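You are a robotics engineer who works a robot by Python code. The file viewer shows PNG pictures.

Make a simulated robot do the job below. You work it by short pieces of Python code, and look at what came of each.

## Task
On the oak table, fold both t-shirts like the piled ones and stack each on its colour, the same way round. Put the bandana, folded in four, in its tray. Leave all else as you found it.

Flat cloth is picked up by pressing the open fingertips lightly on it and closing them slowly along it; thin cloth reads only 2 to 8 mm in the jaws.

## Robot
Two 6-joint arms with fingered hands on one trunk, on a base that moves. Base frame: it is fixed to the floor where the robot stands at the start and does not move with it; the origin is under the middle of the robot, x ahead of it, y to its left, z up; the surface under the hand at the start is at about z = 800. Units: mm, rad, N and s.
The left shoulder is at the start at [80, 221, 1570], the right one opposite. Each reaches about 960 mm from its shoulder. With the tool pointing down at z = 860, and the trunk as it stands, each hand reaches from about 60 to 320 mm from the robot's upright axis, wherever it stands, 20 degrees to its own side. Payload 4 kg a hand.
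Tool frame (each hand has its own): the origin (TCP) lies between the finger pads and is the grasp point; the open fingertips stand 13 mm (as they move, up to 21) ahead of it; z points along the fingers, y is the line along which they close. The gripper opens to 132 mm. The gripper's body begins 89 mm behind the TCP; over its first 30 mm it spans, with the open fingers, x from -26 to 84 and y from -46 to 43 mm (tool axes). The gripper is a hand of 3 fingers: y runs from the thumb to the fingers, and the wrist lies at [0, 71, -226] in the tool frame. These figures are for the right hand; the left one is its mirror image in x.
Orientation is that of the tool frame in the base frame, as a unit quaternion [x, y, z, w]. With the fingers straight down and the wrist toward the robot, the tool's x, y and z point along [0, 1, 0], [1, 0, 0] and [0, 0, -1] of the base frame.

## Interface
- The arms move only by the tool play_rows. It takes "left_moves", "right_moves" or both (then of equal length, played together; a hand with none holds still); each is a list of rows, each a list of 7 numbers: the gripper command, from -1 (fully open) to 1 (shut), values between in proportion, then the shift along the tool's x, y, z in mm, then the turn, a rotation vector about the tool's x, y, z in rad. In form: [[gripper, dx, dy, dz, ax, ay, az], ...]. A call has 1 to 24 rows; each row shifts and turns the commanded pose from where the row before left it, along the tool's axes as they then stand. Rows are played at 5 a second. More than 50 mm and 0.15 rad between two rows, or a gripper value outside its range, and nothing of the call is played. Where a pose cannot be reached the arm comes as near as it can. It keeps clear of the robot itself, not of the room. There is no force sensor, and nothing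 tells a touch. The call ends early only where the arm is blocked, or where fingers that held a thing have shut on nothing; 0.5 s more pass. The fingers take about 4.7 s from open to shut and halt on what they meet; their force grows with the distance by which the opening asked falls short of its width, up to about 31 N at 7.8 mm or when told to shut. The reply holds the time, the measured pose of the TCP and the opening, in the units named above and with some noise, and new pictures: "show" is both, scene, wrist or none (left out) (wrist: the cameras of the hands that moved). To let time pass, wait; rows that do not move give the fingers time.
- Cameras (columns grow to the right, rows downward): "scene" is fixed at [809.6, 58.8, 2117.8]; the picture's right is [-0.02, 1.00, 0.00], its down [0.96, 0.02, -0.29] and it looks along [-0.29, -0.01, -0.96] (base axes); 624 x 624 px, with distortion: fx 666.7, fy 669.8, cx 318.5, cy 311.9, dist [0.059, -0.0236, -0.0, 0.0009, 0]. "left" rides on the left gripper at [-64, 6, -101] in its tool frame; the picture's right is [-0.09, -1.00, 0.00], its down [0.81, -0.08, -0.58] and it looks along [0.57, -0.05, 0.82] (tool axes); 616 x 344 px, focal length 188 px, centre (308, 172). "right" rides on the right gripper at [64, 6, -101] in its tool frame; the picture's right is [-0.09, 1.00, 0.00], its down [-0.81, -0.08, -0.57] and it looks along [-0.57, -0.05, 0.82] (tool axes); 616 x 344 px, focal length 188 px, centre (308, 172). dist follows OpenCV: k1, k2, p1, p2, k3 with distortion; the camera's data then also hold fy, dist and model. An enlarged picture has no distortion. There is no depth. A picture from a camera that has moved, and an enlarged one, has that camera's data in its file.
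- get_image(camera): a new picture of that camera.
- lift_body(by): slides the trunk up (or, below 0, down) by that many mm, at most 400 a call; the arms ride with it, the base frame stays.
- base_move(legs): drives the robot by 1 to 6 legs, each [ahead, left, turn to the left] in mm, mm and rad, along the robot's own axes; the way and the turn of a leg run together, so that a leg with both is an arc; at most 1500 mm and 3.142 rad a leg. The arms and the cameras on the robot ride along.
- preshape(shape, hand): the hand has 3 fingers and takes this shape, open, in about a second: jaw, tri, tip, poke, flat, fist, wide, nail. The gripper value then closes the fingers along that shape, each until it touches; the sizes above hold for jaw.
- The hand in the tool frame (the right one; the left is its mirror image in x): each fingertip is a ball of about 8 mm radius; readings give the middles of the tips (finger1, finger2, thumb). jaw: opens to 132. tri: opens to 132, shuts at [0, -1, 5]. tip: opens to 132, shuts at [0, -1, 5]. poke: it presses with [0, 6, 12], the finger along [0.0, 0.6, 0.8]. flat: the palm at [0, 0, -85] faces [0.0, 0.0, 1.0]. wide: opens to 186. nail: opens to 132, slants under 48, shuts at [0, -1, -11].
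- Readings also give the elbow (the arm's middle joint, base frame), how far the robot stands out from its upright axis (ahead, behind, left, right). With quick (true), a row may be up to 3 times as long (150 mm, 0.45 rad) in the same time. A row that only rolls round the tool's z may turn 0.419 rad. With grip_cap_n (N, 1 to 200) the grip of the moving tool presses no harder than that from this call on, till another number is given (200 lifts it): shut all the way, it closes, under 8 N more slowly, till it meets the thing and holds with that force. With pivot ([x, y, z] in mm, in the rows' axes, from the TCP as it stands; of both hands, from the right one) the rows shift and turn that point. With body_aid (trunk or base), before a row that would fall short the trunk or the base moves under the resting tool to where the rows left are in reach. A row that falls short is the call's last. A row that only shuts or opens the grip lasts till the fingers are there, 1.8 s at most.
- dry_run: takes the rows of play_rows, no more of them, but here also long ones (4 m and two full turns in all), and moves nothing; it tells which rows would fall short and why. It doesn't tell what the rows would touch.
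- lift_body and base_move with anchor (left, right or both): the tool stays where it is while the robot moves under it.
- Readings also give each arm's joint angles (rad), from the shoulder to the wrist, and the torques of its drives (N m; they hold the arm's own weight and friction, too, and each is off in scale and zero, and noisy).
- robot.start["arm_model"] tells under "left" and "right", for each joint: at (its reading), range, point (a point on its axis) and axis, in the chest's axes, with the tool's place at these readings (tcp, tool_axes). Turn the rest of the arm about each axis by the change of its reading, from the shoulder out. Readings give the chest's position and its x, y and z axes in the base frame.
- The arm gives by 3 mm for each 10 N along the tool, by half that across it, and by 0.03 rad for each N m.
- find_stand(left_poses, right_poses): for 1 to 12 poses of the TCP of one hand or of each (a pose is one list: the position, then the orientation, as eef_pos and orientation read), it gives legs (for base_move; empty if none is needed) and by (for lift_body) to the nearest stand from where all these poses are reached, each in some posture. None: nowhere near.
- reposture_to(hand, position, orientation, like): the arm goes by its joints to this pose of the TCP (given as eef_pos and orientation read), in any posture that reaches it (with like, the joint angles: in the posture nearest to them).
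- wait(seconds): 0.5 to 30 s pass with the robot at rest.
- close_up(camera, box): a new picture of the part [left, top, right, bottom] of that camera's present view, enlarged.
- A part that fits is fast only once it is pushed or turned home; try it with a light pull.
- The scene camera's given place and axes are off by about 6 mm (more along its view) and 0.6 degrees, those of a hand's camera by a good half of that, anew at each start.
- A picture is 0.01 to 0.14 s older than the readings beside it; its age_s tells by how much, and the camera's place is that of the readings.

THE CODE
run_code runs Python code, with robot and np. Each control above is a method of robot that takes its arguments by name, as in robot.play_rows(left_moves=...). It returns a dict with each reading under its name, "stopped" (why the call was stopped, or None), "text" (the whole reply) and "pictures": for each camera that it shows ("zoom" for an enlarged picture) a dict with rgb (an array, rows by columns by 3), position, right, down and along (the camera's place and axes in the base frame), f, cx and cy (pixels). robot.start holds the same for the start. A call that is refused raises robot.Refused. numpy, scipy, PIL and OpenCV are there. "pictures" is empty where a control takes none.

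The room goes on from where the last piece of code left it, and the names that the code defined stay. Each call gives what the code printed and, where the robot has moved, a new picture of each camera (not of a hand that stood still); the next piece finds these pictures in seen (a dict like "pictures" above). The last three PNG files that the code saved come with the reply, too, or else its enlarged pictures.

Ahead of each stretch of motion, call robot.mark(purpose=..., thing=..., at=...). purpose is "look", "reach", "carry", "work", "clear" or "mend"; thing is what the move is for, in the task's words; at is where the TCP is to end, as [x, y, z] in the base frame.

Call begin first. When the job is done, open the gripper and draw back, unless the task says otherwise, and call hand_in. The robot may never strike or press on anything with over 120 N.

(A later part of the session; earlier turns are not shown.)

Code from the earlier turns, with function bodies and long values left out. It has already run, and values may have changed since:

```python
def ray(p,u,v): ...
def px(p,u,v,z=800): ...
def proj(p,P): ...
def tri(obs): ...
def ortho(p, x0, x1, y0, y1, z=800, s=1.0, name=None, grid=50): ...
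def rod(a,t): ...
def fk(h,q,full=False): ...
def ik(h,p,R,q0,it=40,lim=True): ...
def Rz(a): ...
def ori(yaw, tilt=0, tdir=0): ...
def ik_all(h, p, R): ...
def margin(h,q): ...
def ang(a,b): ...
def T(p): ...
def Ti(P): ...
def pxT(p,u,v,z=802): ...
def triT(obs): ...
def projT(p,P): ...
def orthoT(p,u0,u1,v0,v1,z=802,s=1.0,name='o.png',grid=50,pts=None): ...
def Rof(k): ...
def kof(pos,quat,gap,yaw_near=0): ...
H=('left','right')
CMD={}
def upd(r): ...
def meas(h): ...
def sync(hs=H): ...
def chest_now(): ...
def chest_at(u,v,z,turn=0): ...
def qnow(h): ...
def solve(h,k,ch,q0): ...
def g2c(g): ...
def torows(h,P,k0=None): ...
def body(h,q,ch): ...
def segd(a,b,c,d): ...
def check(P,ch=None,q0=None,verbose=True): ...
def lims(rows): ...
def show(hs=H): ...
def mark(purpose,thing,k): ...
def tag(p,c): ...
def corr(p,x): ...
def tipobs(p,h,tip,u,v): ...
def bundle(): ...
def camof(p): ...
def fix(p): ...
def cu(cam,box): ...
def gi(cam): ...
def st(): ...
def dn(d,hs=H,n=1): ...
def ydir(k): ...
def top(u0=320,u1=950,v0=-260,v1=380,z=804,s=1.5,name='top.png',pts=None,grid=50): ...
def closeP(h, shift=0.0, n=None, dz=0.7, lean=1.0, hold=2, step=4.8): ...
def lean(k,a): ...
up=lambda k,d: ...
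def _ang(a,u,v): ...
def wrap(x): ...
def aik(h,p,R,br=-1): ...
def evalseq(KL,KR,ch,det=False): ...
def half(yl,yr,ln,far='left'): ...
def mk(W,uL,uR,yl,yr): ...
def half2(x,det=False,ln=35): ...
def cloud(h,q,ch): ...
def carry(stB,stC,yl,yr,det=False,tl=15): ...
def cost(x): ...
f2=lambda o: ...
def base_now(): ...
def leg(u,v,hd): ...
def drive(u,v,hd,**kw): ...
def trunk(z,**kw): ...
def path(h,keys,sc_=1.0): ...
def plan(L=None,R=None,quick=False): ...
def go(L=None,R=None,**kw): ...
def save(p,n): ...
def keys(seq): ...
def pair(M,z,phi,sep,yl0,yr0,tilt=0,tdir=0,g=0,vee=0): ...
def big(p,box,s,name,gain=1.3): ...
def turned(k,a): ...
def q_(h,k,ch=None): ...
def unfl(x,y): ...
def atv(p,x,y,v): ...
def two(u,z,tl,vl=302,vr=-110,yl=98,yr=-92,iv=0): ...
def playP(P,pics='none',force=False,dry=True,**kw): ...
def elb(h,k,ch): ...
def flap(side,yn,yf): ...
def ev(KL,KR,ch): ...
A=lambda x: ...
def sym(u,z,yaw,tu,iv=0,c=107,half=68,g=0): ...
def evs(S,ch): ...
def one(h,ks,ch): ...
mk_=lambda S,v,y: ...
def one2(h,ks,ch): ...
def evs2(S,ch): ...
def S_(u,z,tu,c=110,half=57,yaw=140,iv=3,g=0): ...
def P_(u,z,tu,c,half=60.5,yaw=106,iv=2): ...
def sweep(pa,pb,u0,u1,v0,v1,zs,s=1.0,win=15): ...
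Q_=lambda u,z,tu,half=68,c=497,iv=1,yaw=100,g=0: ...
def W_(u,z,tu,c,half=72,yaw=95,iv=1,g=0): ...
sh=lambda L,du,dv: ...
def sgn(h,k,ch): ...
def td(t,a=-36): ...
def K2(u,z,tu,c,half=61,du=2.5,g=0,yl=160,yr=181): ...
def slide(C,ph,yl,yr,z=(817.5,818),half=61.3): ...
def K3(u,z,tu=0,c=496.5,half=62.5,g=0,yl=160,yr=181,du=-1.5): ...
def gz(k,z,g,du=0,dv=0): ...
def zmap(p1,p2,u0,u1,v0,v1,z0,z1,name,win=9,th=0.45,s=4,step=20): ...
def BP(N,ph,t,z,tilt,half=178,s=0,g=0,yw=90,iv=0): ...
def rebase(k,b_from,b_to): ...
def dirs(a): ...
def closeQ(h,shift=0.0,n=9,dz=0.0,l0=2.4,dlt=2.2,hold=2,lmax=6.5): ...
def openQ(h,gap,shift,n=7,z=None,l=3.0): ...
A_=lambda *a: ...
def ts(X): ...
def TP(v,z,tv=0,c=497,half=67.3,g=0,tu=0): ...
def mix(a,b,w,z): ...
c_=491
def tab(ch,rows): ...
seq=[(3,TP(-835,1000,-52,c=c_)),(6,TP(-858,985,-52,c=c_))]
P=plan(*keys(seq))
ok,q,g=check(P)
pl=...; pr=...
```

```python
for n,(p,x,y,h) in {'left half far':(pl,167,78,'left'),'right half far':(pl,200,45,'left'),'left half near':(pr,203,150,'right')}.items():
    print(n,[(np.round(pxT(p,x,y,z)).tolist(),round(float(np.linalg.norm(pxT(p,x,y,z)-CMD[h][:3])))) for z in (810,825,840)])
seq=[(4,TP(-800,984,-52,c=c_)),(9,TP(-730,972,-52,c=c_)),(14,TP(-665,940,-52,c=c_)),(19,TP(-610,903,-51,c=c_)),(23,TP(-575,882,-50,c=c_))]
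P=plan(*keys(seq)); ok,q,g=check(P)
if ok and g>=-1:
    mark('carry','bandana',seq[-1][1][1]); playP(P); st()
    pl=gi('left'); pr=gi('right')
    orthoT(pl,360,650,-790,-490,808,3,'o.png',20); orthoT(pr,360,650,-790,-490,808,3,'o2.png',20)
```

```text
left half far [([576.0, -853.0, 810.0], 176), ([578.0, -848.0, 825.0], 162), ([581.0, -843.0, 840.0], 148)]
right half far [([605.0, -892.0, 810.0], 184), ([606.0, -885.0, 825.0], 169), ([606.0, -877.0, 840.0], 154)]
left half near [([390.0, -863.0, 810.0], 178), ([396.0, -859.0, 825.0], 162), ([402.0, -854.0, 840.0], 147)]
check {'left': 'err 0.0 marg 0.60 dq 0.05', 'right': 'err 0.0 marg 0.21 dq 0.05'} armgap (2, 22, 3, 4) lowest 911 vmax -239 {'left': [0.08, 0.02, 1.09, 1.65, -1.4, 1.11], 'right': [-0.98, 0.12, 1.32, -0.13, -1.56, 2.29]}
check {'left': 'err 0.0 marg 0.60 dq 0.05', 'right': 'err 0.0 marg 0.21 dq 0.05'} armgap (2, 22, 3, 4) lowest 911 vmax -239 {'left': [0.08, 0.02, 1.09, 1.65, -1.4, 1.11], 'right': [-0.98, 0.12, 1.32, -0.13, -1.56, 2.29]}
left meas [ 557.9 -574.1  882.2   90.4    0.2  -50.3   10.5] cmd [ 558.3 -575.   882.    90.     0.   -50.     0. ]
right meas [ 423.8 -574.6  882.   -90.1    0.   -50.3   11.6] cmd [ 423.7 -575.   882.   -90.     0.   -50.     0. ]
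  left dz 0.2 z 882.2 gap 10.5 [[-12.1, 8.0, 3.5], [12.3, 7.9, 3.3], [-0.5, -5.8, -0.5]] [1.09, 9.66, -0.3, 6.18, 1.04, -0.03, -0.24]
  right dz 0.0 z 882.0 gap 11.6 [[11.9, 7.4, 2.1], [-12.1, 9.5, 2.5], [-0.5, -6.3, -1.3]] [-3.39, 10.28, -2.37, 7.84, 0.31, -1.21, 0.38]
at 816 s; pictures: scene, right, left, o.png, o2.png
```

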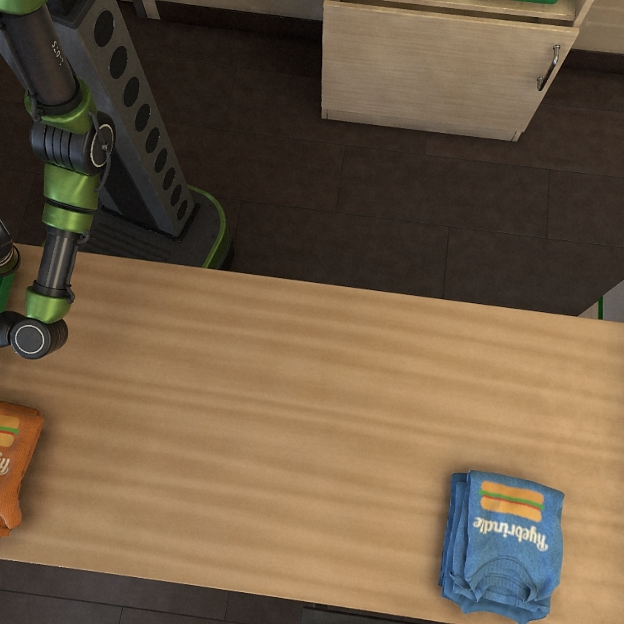

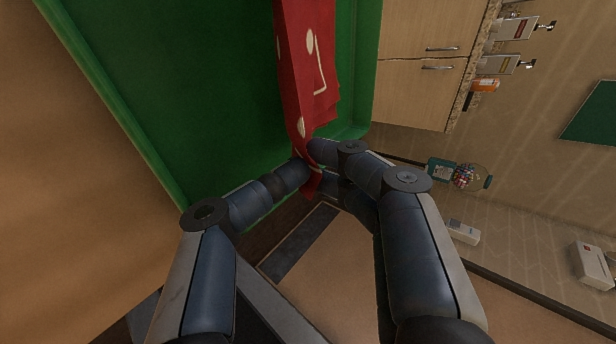

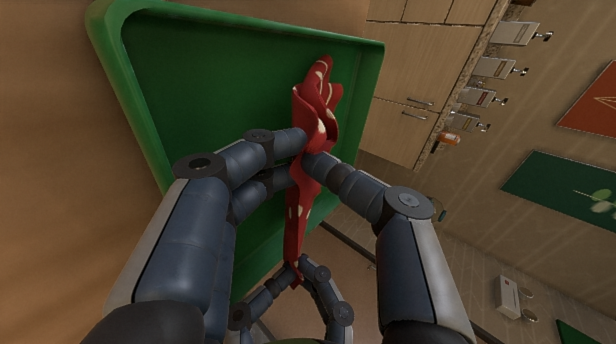

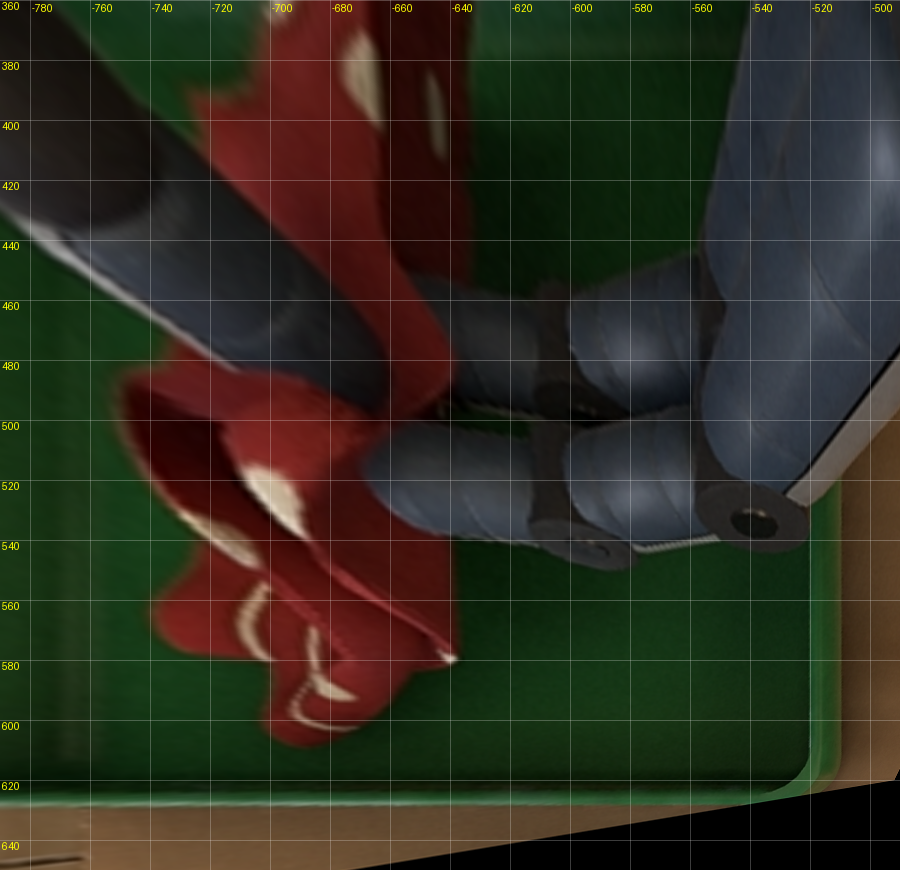

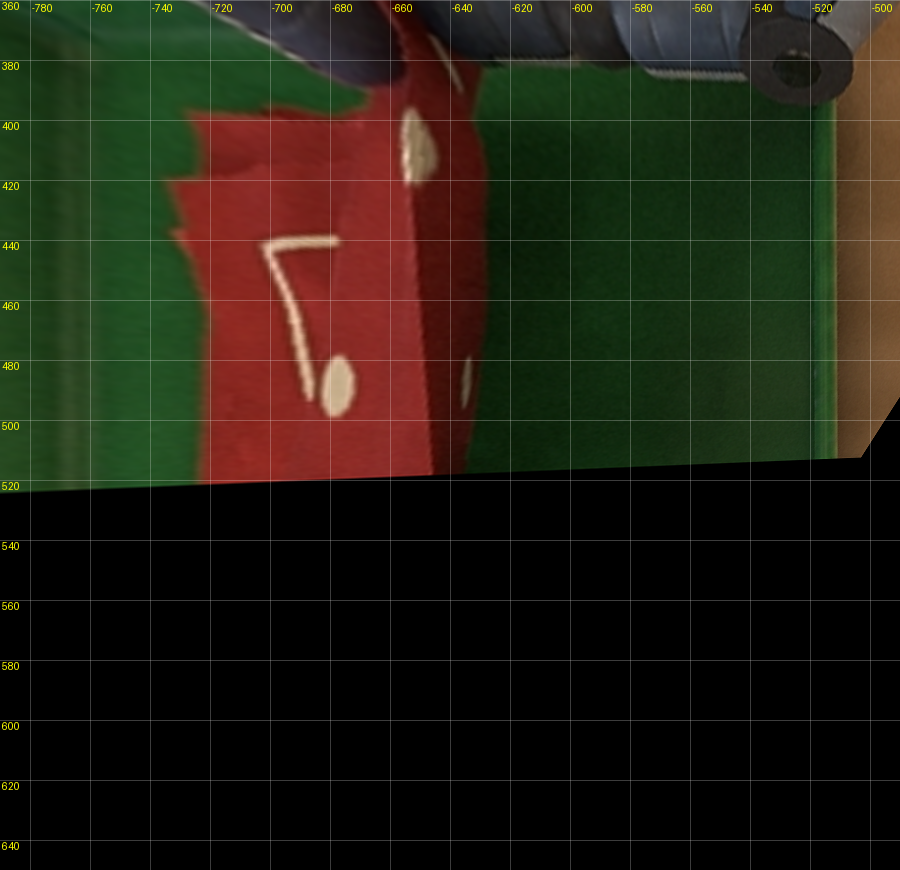

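```python
a1=TP(-576,853,-39,c=c_)
def opened(ks,g):
    out=[]
    for k,h in zip(ks,H):
        k=k.copy(); k[6]=g; th=np.radians(-k[5]); k[1]-=g/2*np.cos(th); k[2]+=g/2*np.sin(th); out.append(k)
    return out
a2=opened(a1,22)
a3=[k+[0,24,30,0,0,0,0] for k in a2]
a4=[np.array([600,-545,985,90,4,-22,40.]),np.array([440,-545,985,-90,4,-22,40.])]
seq=[(5,a1),(6,a1),(11,a2),(14,a3),(20,a4)]
P=plan(*keys(seq)); ok,q,g=check(P)
if ok and g>=-1:
    mark('carry','bandana',a1[1]); playP({h:P[h][:6] for h in P})
    mark('clear','bandana',a4[1]); playP({h:P[h][6:] for h in P}); st()
    pl=gi('left'); pr=gi('right')
    orthoT(pl,360,650,-790,-490,810,3,'o.png',20); orthoT(pr,360,650,-790,-490,810,3,'o2.png',20)
```

```text
check {'left': 'err 0.0 marg 0.65 dq 0.11', 'right': 'err 0.1 marg 0.36 dq 0.08'} armgap (2, 13, 3, 4) lowest 904 vmax -237 {'left': [-0.01, -0.02, 1.74, 1.03, -1.36, 1.78], 'right': [-0.82, -0.02, 1.89, 0.24, -1.65, 2.14]}
check {'left': 'err 0.0 marg 0.66 dq 0.06', 'right': 'err 0.0 marg 0.50 dq 0.05'} armgap (2, 5, 3, 4) lowest 904 vmax -237 {'left': [0.02, 0.02, 1.14, 1.49, -1.26, 1.19], 'right': [-0.9, 0.05, 1.38, 0.02, -1.42, 2.2]}
left meas [ 558.3 -574.9  853.1   90.2    0.1  -39.1   10.5] cmd [ 558.3 -576.   853.    90.     0.   -39.     0. ]
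right meas [ 424.  -575.3  852.8  -90.1   -0.1  -39.2   11.6] cmd [ 423.7 -576.   853.   -90.     0.   -39.     0. ]
check {'left': 'err 0.1 marg 0.65 dq 0.11', 'right': 'err 0.1 marg 0.36 dq 0.08'} armgap (2, 7, 3, 4) lowest 904 vmax -237 {'left': [-0.01, -0.02, 1.74, 1.03, -1.36, 1.78], 'right': [-0.82, -0.02, 1.89, 0.24, -1.65, 2.14]}
left meas [ 599.8 -544.2  985.8   90.3    4.2  -22.1   39.1] cmd [ 600. -545.  985.   90.    4.  -22.   40.]
right meas [ 439.8 -544.6  985.   -89.8    4.   -22.    39.4] cmd [ 440. -545.  985.  -90.    4.  -22.   40.]
  left dz 0.8 z 985.8 gap 39.1 [[-11.8, 28.2, 4.7], [12.7, 28.7, 4.5], [-0.1, -28.4, 3.7]] [-0.5, 8.1, -0.4, 7.43, 0.61, 0.15, 0.1]
  right dz -0.0 z 985.0 gap 39.4 [[12.2, 28.1, 5.3], [-12.1, 27.7, 5.0], [-0.2, -29.3, 4.2]] [-2.52, 7.45, -2.3, 9.18, 0.22, -0.44, 0.03]
at 821 s; pictures: scene, right, left, o.png, o2.png
```

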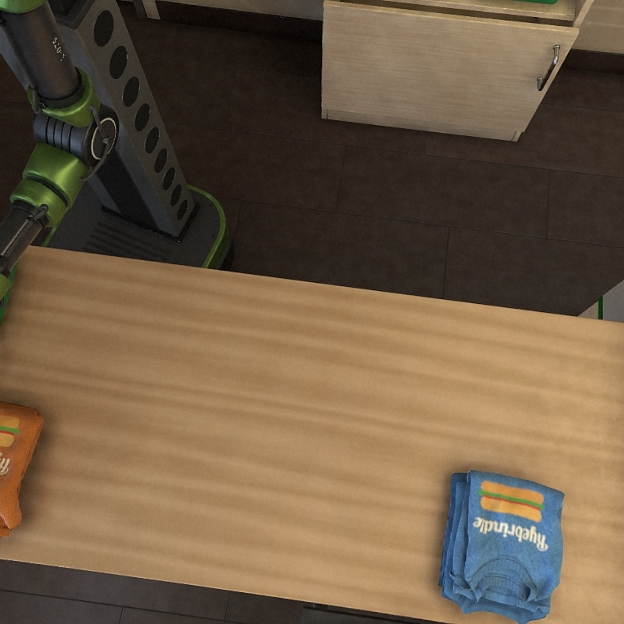

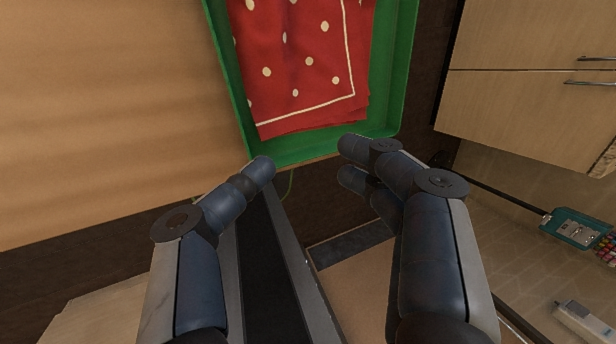

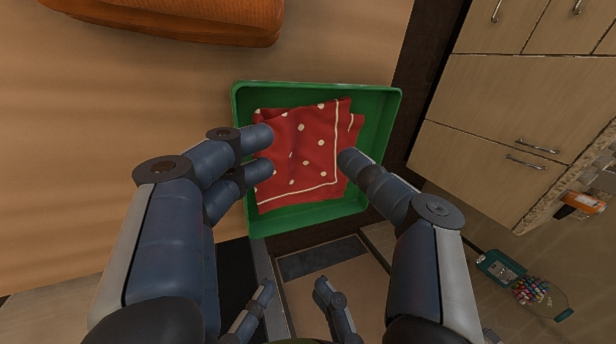

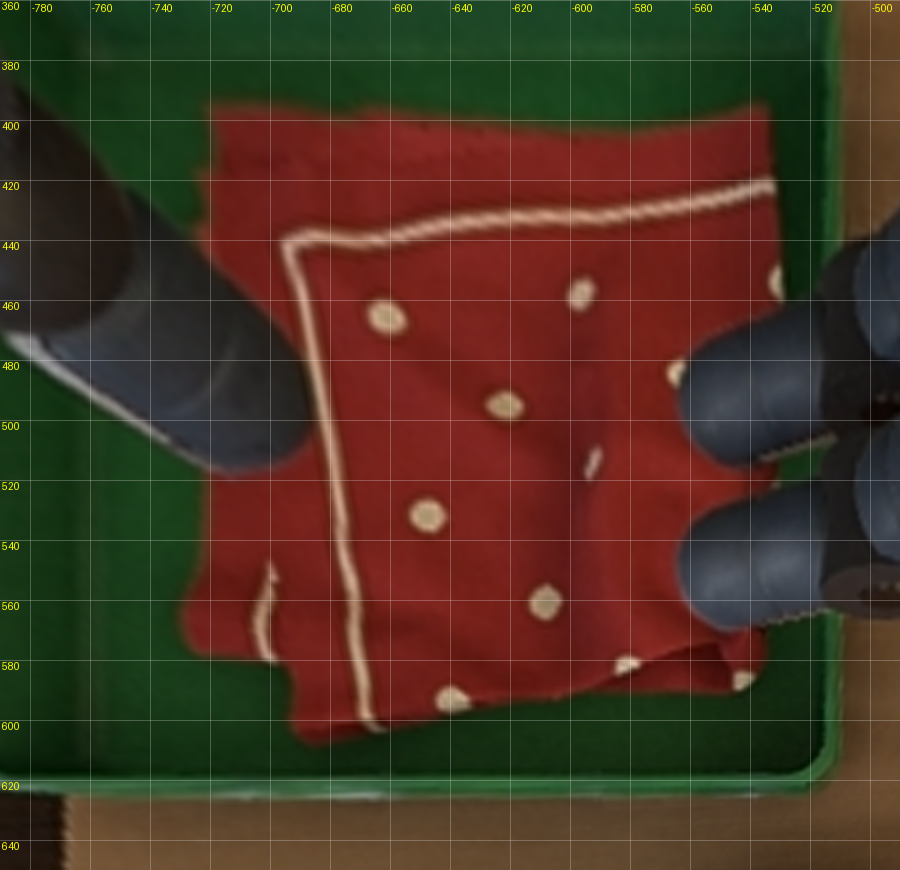

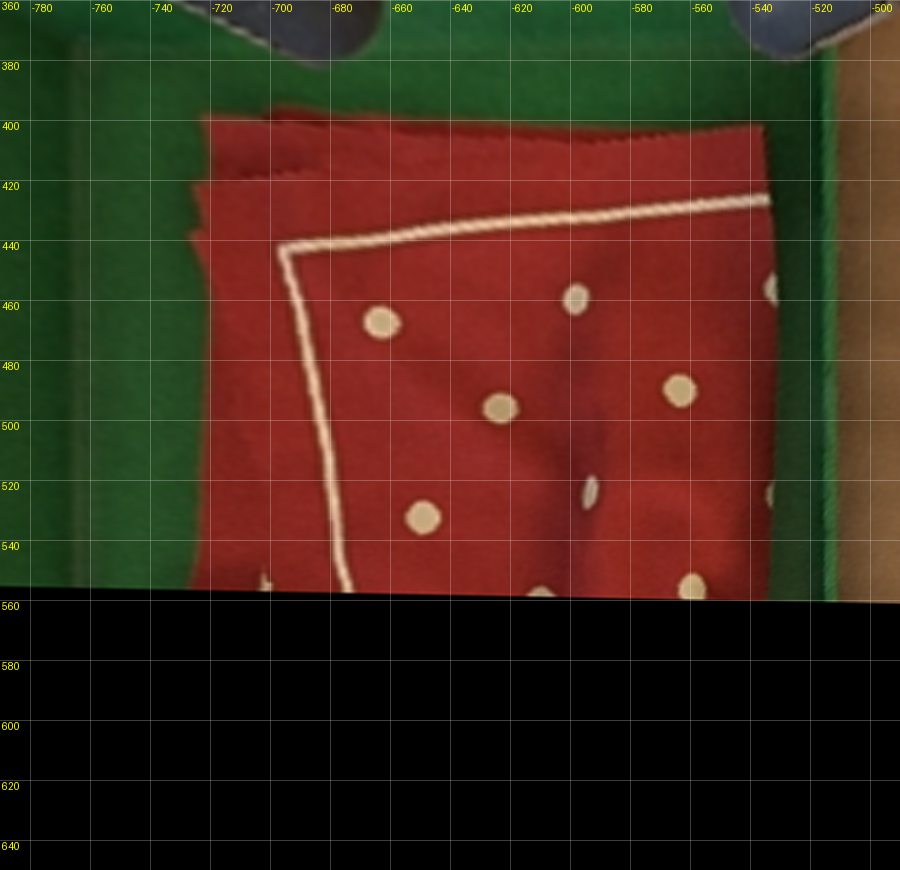

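```python
PL=save(cu('left',[225,70,405,230]),'l.png'); PR=save(cu('right',[215,0,415,160]),'r.png')
zmap(PL,PR,385,620,-745,-520,800,850,'z1.png',step=20,s=4,win=15,th=0.3)
```

```text
at 821 s; pictures: l.png, r.png, z1.png
```

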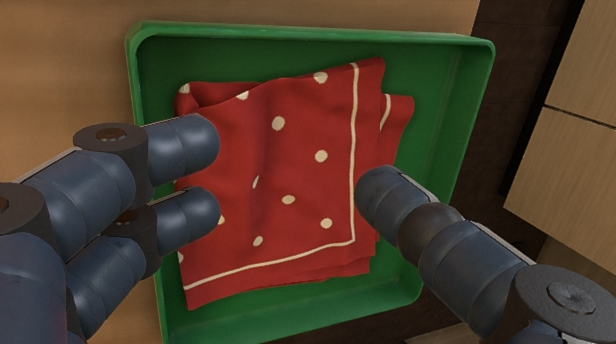

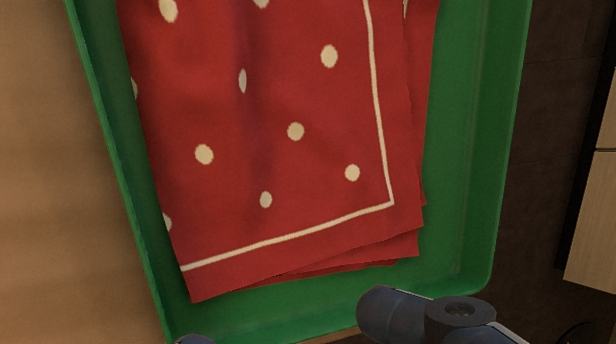

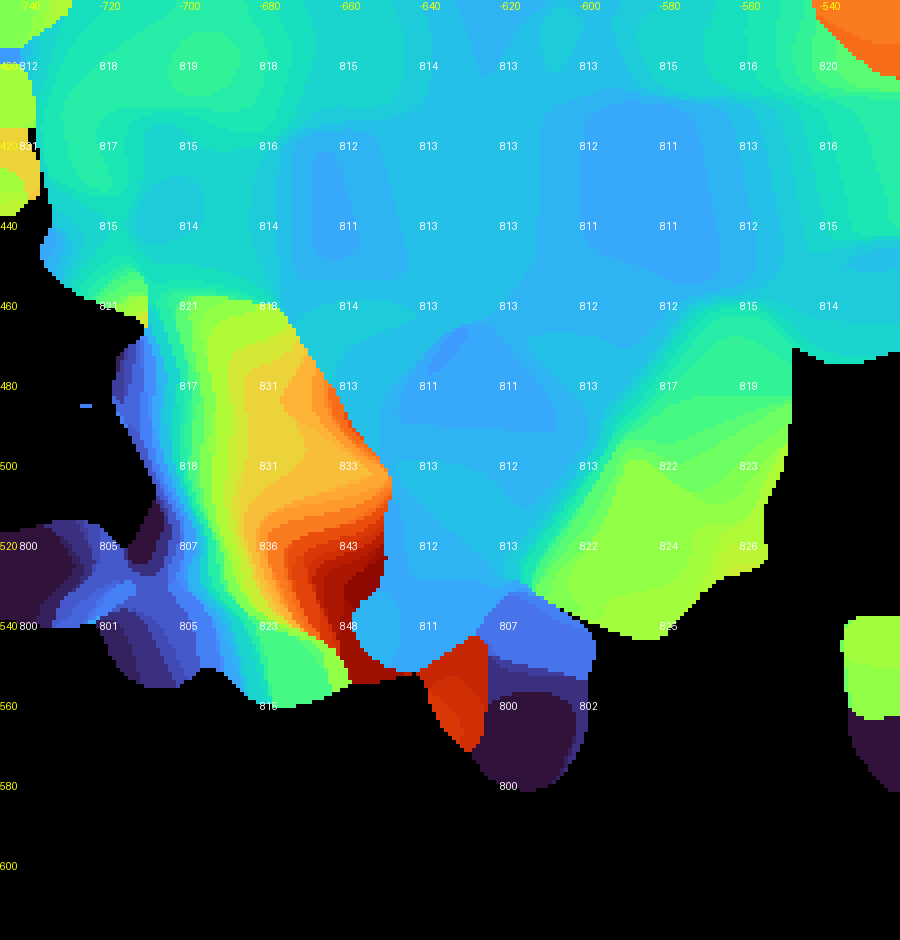

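```python
k=lean(np.array([556,-592,823.5,75,0,0,56.]),1.3)
print(k[:2]+36*ydir(k)[:2],k[:2]-36*ydir(k)[:2])
rest=np.array([340,-640,1000,-95,5,0,60.])
L=[(5,np.array([570,-580,930,80,2,-8,52.])),(9,up(k,25)),(13,k)]
R=[(8,rest),(13,rest)]
P=plan(L,R); ok,q,g=check(P)
if ok and g>=0:
    mark('mend','bandana',k); playP(P); st()
    PL=save(gi('left'),'l.png')
```

```text
[ 565.3 -557.2] [ 546.7 -626.8]
check {'left': 'err 0.1 marg 0.65 dq 0.09', 'right': 'err 0.1 marg 0.29 dq 0.10'} armgap (40, 0, 3, 4) lowest 902 vmax -237 {'left': [-0.33, 0.15, 1.18, 0.69, -1.18, 1.69], 'right': [-0.31, -0.47, 2.28, 0.69, -1.61, 1.77]}
check {'left': 'err 0.1 marg 0.65 dq 0.09', 'right': 'err 0.1 marg 0.29 dq 0.10'} armgap (40, 0, 3, 4) lowest 902 vmax -237 {'left': [-0.33, 0.15, 1.18, 0.69, -1.18, 1.69], 'right': [-0.31, -0.47, 2.28, 0.69, -1.61, 1.77]}
left meas [ 556.1 -592.   823.8   75.     0.3    1.2   54.4] cmd [ 556.  -592.   823.5   75.     0.3    1.3   56. ]
right meas [ 339.5 -640.3 1000.3  -95.2    4.9   -0.2   59.2] cmd [ 340. -640. 1000.  -95.    5.    0.   60.]
  left dz 0.3 z 823.8 gap 54.4 [[-11.7, 35.6, 5.0], [12.3, 34.9, 5.0], [0.3, -35.6, 3.5]] [0.03, 10.88, -0.44, 6.29, 0.42, 0.09, 0.04]
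  right dz 0.3 z 1000.3 gap 59.2 [[12.1, 38.6, 4.7], [-12.4, 37.9, 4.6], [-0.1, -39.4, 4.2]] [-3.36, -0.73, -2.08, 8.55, 0.61, -0.26, 0.05]
at 824 s; pictures: scene, right, left, l.png
```

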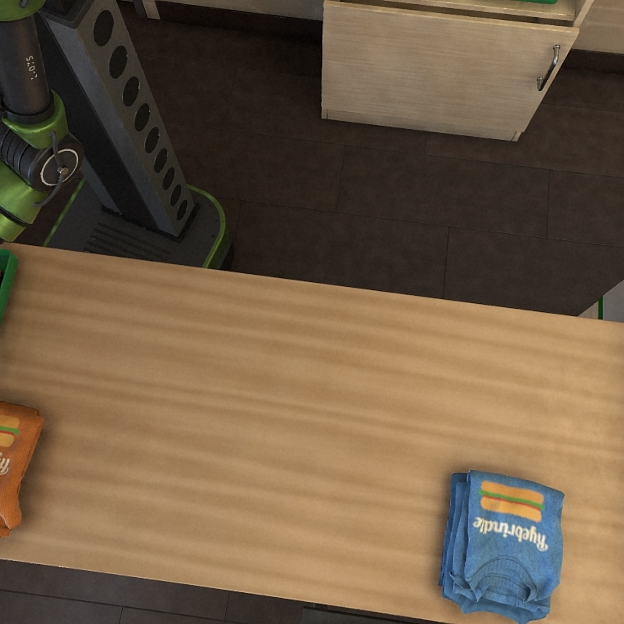

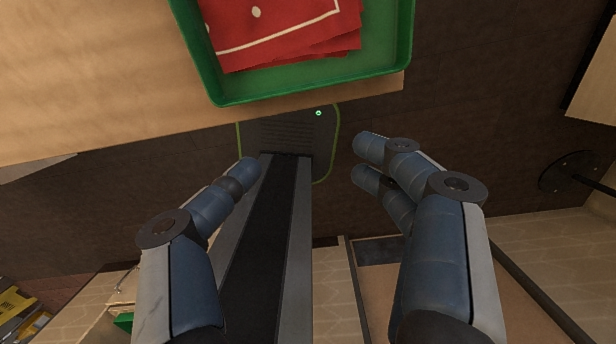

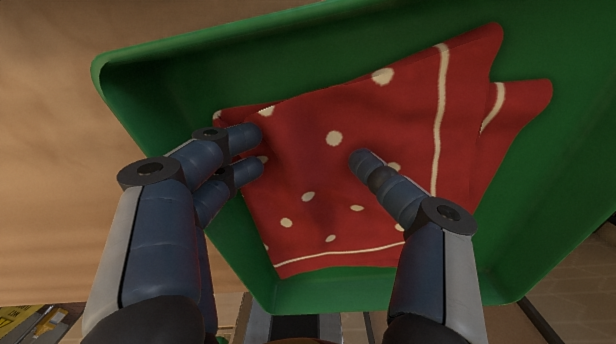

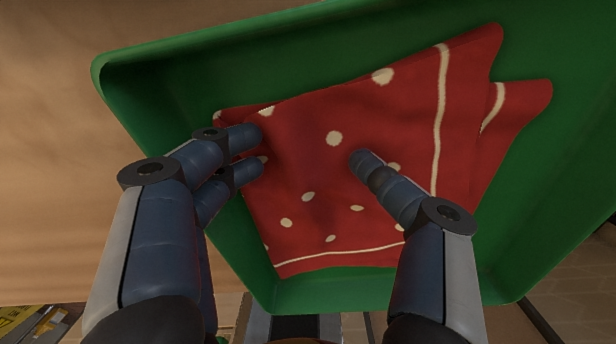

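```python
k[2]=820.3
go(L=[(2,k)]); st()
if meas('left')[2]-k[2]<1.0:
    k[2]=818.3; go(L=[(2,k)]); st()
```

```text
check {'left': 'err 0.1 marg 0.83 dq 0.03'} armgap (136, 1, 1, 4) lowest 899 vmax -238 {'left': [-0.33, 0.16, 1.17, 0.7, -1.17, 1.68]}
left meas [ 555.9 -591.6  821.8   75.     0.3    1.1   54.7] cmd [ 556.  -592.   820.3   75.     0.3    1.3   56. ]
  left dz 1.5 z 821.8 gap 54.7 [[-11.7, 35.6, 5.0], [12.3, 34.9, 5.0], [0.3, -35.6, 3.5]] [0.23, 9.92, -0.27, 5.56, 0.26, 0.08, 0.01]
  right dz 0.3 z 1000.3 gap 59.2 [[12.1, 38.6, 4.7], [-12.4, 37.9, 4.6], [-0.1, -39.4, 4.2]] [-2.88, -1.09, -2.03, 9.3, 0.6, -0.41, 0.0]
at 825 s; pictures: scene
```

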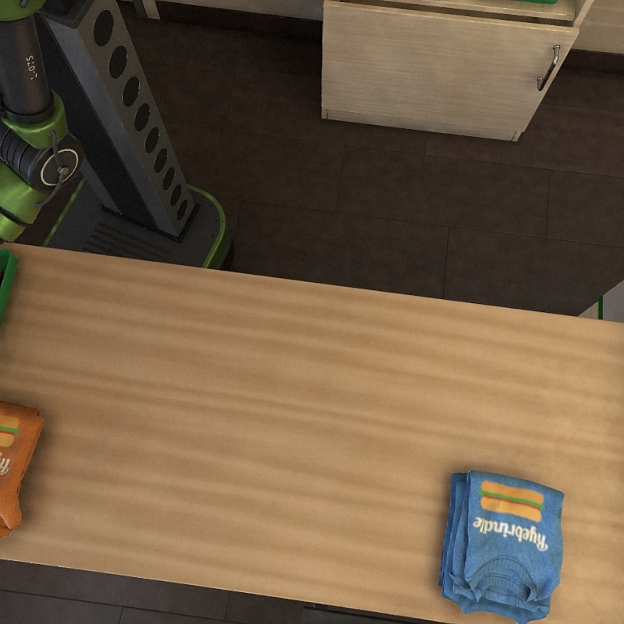

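```python
k0=CMD['left'].copy(); k0[2]=819.8; k0=lean(k0,0.3)
k1=k0.copy(); k1[6]=78; k1[:3]-=ydir(k0)*11
k2=np.array([590,-575,965,85,4,-10,90.])
mark('mend','bandana',k1)
go(L=[(1,k0),(8,k1),(9,k1)]); st()
mark('clear','bandana',k2)
go(L=[(3,up(k1,30)),(9,k2)])
PL=save(cu('left',[190,50,450,260]),'l.png'); orthoT(PL,360,650,-790,-490,812,3,'o.png',20)
```

```text
check {'left': 'err 0.0 marg 0.84 dq 0.03'} armgap (126, 7, 1, 4) lowest 899 vmax -238 {'left': [-0.35, 0.17, 1.15, 0.69, -1.15, 1.7]}
left meas [ 553.3 -602.8  820.7   75.     0.2    1.4   51.7] cmd [ 553.2 -602.6  819.8   75.     0.4    1.5   78. ]
  left dz 0.9 z 820.7 gap 51.7 [[-11.9, 32.0, 4.2], [11.7, 33.2, 4.4], [0.0, -33.0, 3.1]] [0.11, 9.1, -0.27, 5.55, -0.17, -0.01, 0.08]
  right dz 0.3 z 1000.3 gap 59.2 [[12.1, 38.6, 4.7], [-12.4, 37.9, 4.6], [-0.1, -39.4, 4.2]] [-3.11, -1.16, -2.27, 9.1, 0.61, -0.24, 0.05]
check {'left': 'err 0.1 marg 0.66 dq 0.07'} armgap (124, 2, 1, 4) lowest 907 vmax -238 {'left': [-0.18, 0.04, 1.69, 0.79, -1.35, 1.88]}
left meas [ 589.5 -574.1  965.2   85.1    3.9   -9.8   92.1] cmd [ 590. -575.  965.   85.    4.  -10.   90.]
at 830 s; pictures: scene, left, l.png, o.png
```

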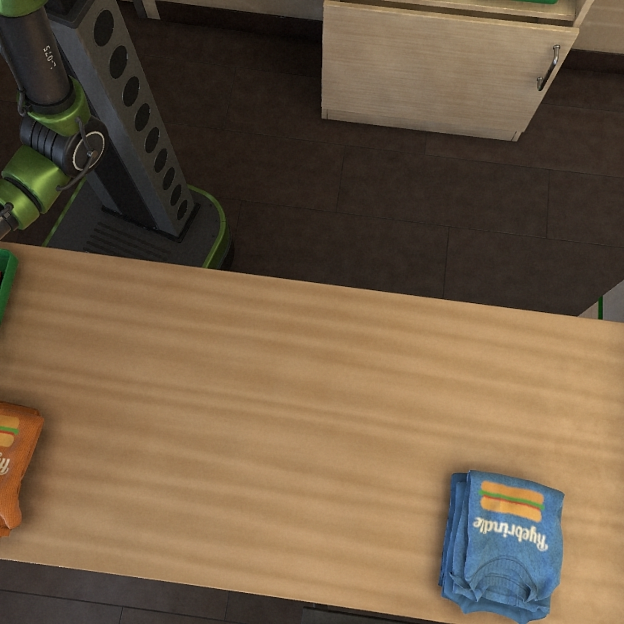

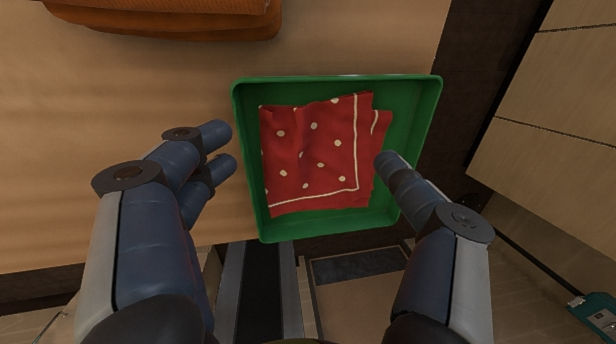

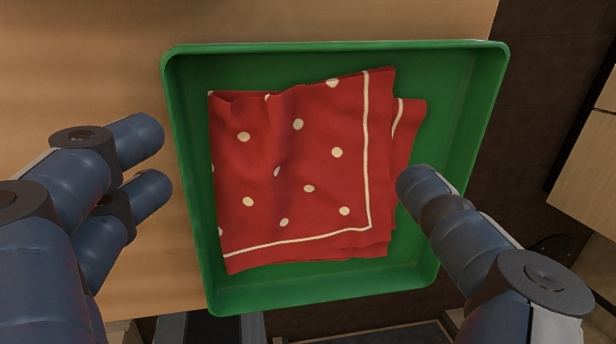

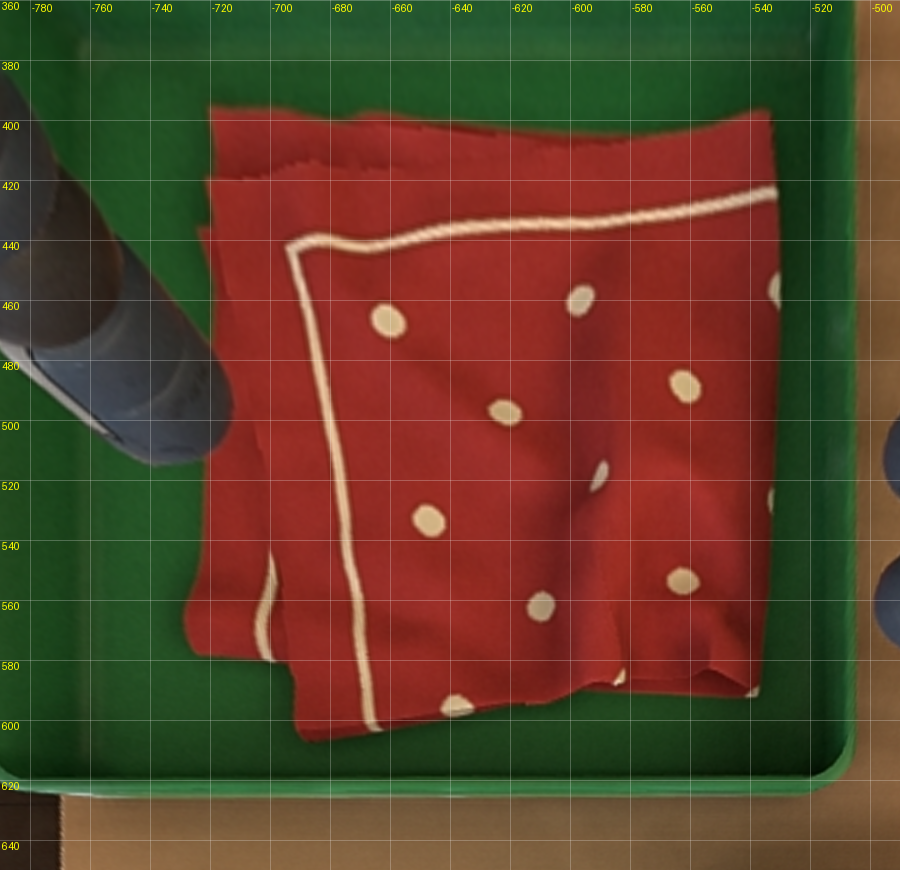

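```python
a=save(cu('scene',[0,390,150,540]),'a.png'); b=save(cu('scene',[425,460,585,620]),'b.png'); c=save(cu('left',[30,0,310,80]),'c.png')
```

```text
at 830 s; pictures: a.png, b.png, c.png
```

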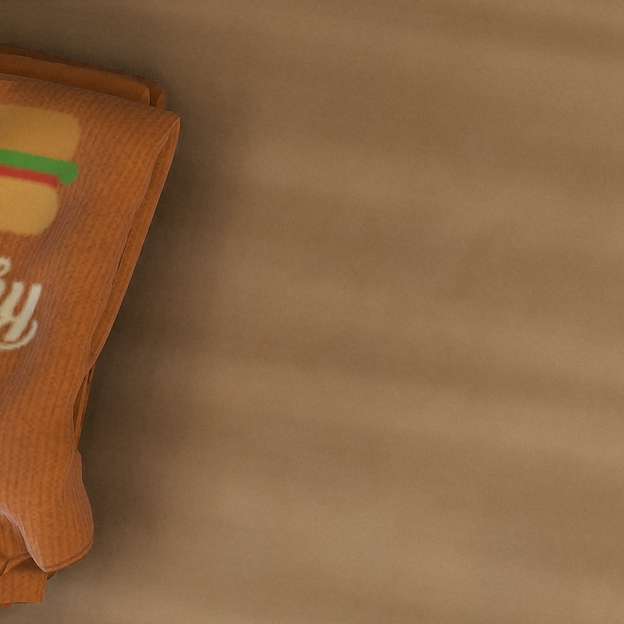

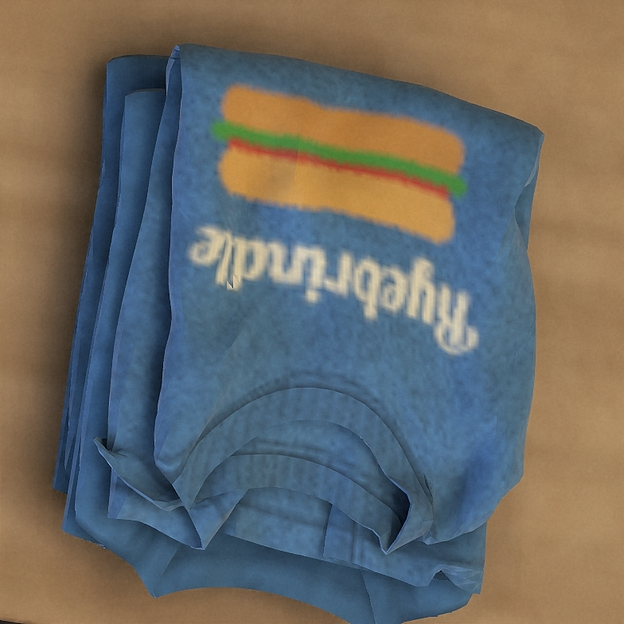

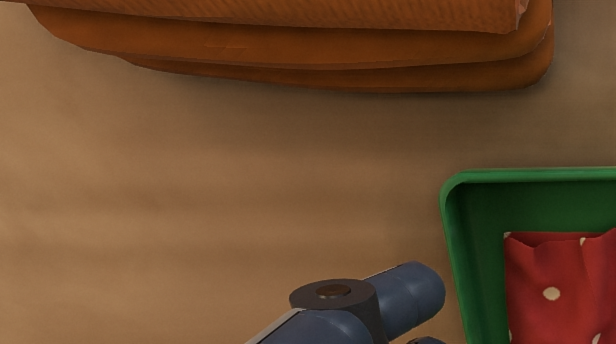

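```python
kl=np.array([560,-420,1090,85,52,-8,132.]); kr=np.array([420,-690,1070,-100,35,-8,132.])
print(np.round(ev([kl],[kr],chest_now()),2))
P=plan([(9,kl)],[(9,kr)]); ok,q,g=check(P)
if ok and g>10:
    mark('clear','bandana',kl); playP(P)
    pl=gi('left'); c=projT(pl,[[u,v,860] for u in (640,930) for v in (-600,-345)]); print(np.round(c))
    PL=save(cu('left',[int(max(0,c[:,0].min())),int(max(0,c[:,1].min())),int(c[:,0].max()),int(c[:,1].max())]),'l.png')
    orthoT(PL,640,930,-600,-345,862,3,'o.png',20)
```

```text
[  0.1 199.8  30. ]
check {'left': 'err 0.0 marg 0.22 dq 0.16', 'right': 'err 0.0 marg 0.14 dq 0.05'} armgap (139, 0, 3, 4) lowest 1054 vmax -200 {'left': [0.09, -0.58, 2.34, 0.85, -0.98, 1.1], 'right': [-0.2, -0.56, 2.42, 0.64, -1.25, 1.44]}
check {'left': 'err 0.0 marg 0.22 dq 0.16', 'right': 'err 0.0 marg 0.14 dq 0.05'} armgap (139, 0, 3, 4) lowest 1054 vmax -200 {'left': [0.09, -0.58, 2.34, 0.85, -0.98, 1.1], 'right': [-0.2, -0.56, 2.42, 0.64, -1.25, 1.44]}
left meas [ 559.9 -419.1 1090.    84.8   52.    -8.   131.6] cmd [ 560. -420. 1090.   85.   52.   -8.  132.]
right meas [ 418.9 -690.  1070.5 -100.    35.1   -8.1  131.9] cmd [ 420. -690. 1070. -100.   35.   -8.  132.]
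[[379. 162.]
 [250. 164.]
 [360.  52.]
 [254.  45.]]
at 833 s; pictures: scene, right, left, l.png, o.png
```

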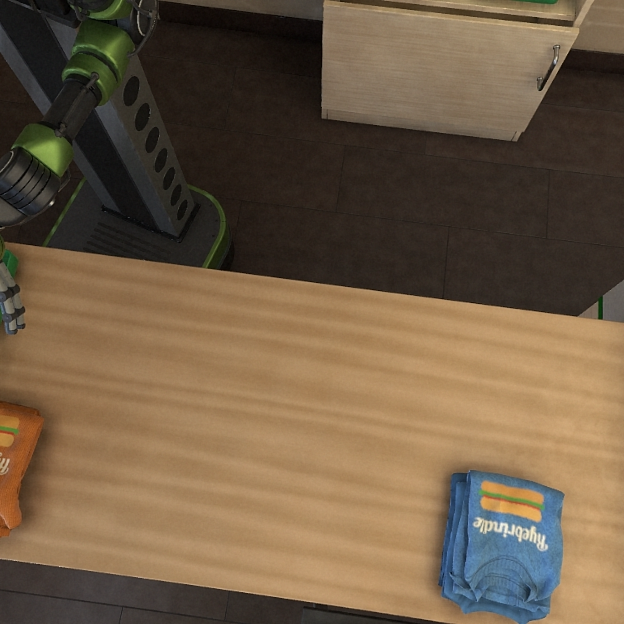

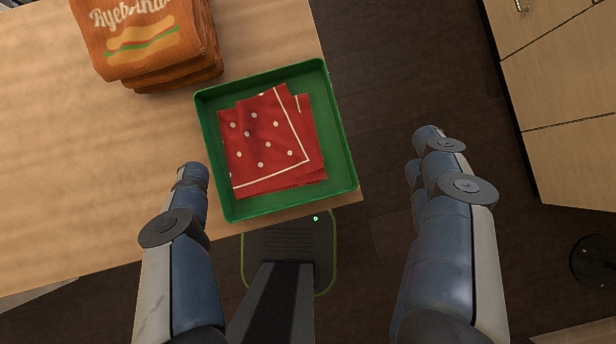

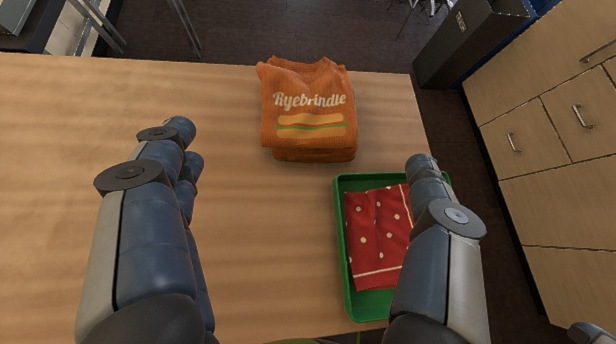

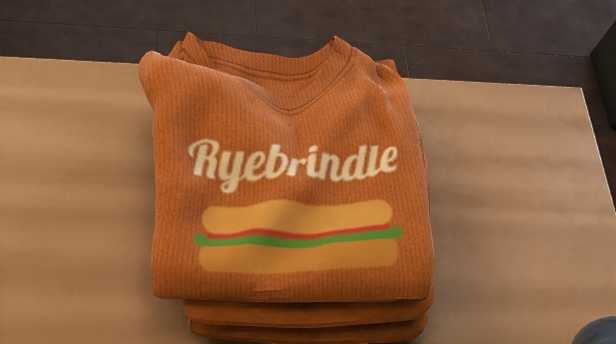

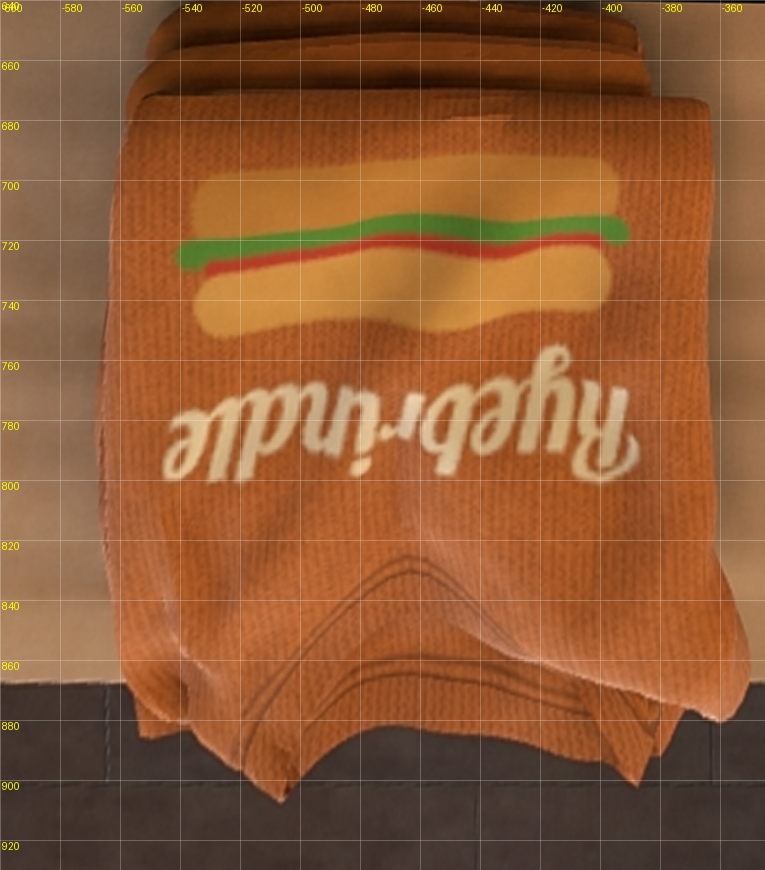

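```python
PS=cu('scene',[0,395,150,545]); PR=cu('right',[60,0,240,110])
zmap(PL,PS,660,910,-440,-340,835,915,'z1.png',step=20,s=4,win=13,th=0.3)
zmap(PL,PR,660,860,-580,-350,835,915,'z2.png',step=20,s=3,win=13,th=0.3)
orthoT(PS,660,920,-440,-330,875,4,'o.png',20)
pr=gi('right'); print([np.round(pxT(pr,x,y,841)[:2]) for x,y in ((194,92),(323,58),(358,188),(226,222))])
```

```text
[array([ 623., -518.]), array([ 620., -769.]), array([ 368., -769.]), array([ 370., -515.])]
at 833 s; pictures: z1.png, z2.png, o.png
```

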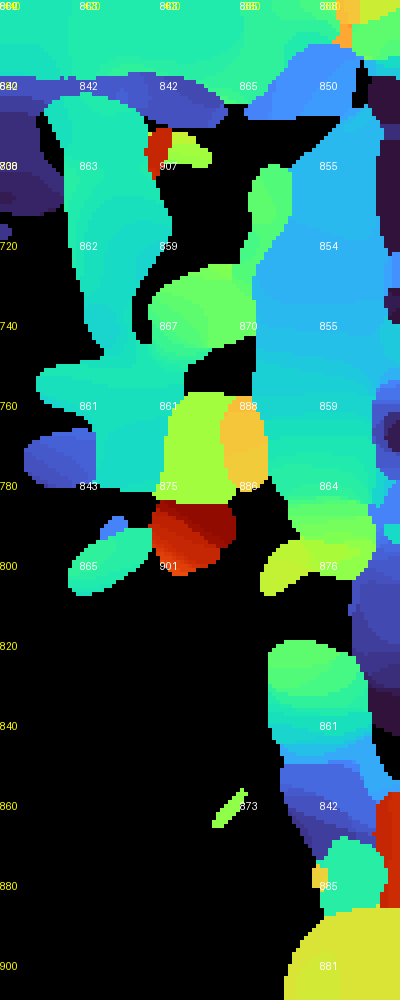

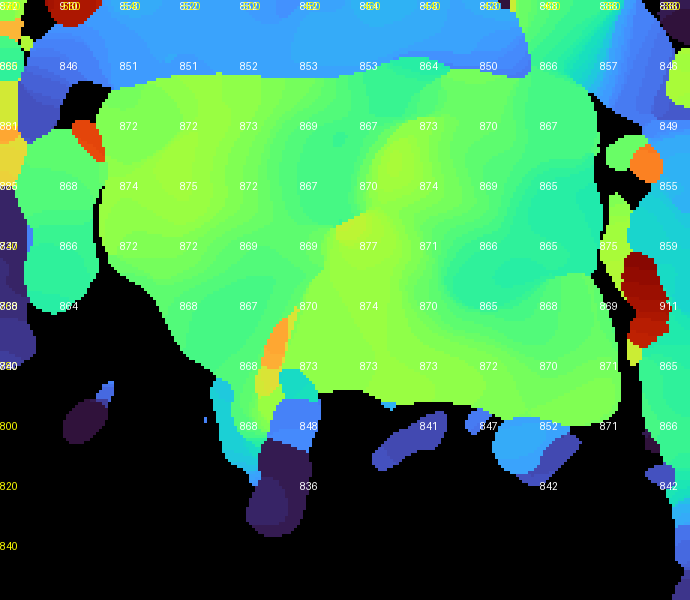

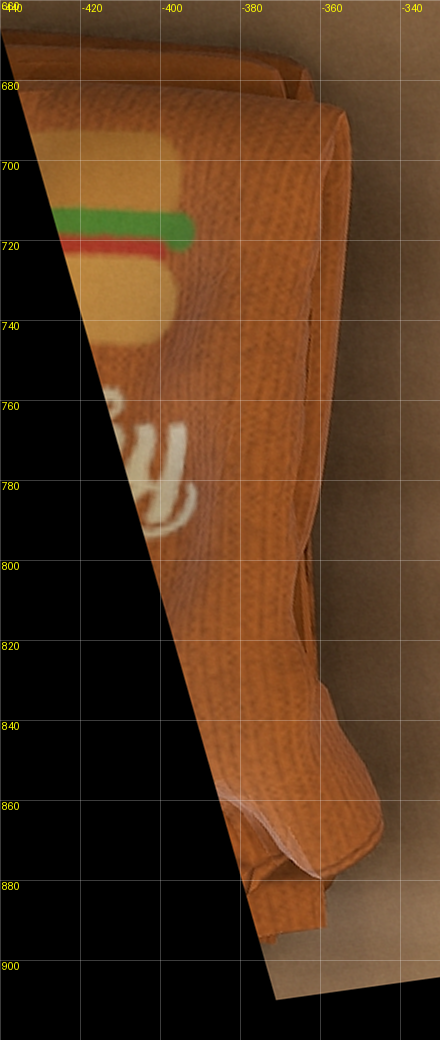

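Request:
hand_in()

```text
Handed in.
```

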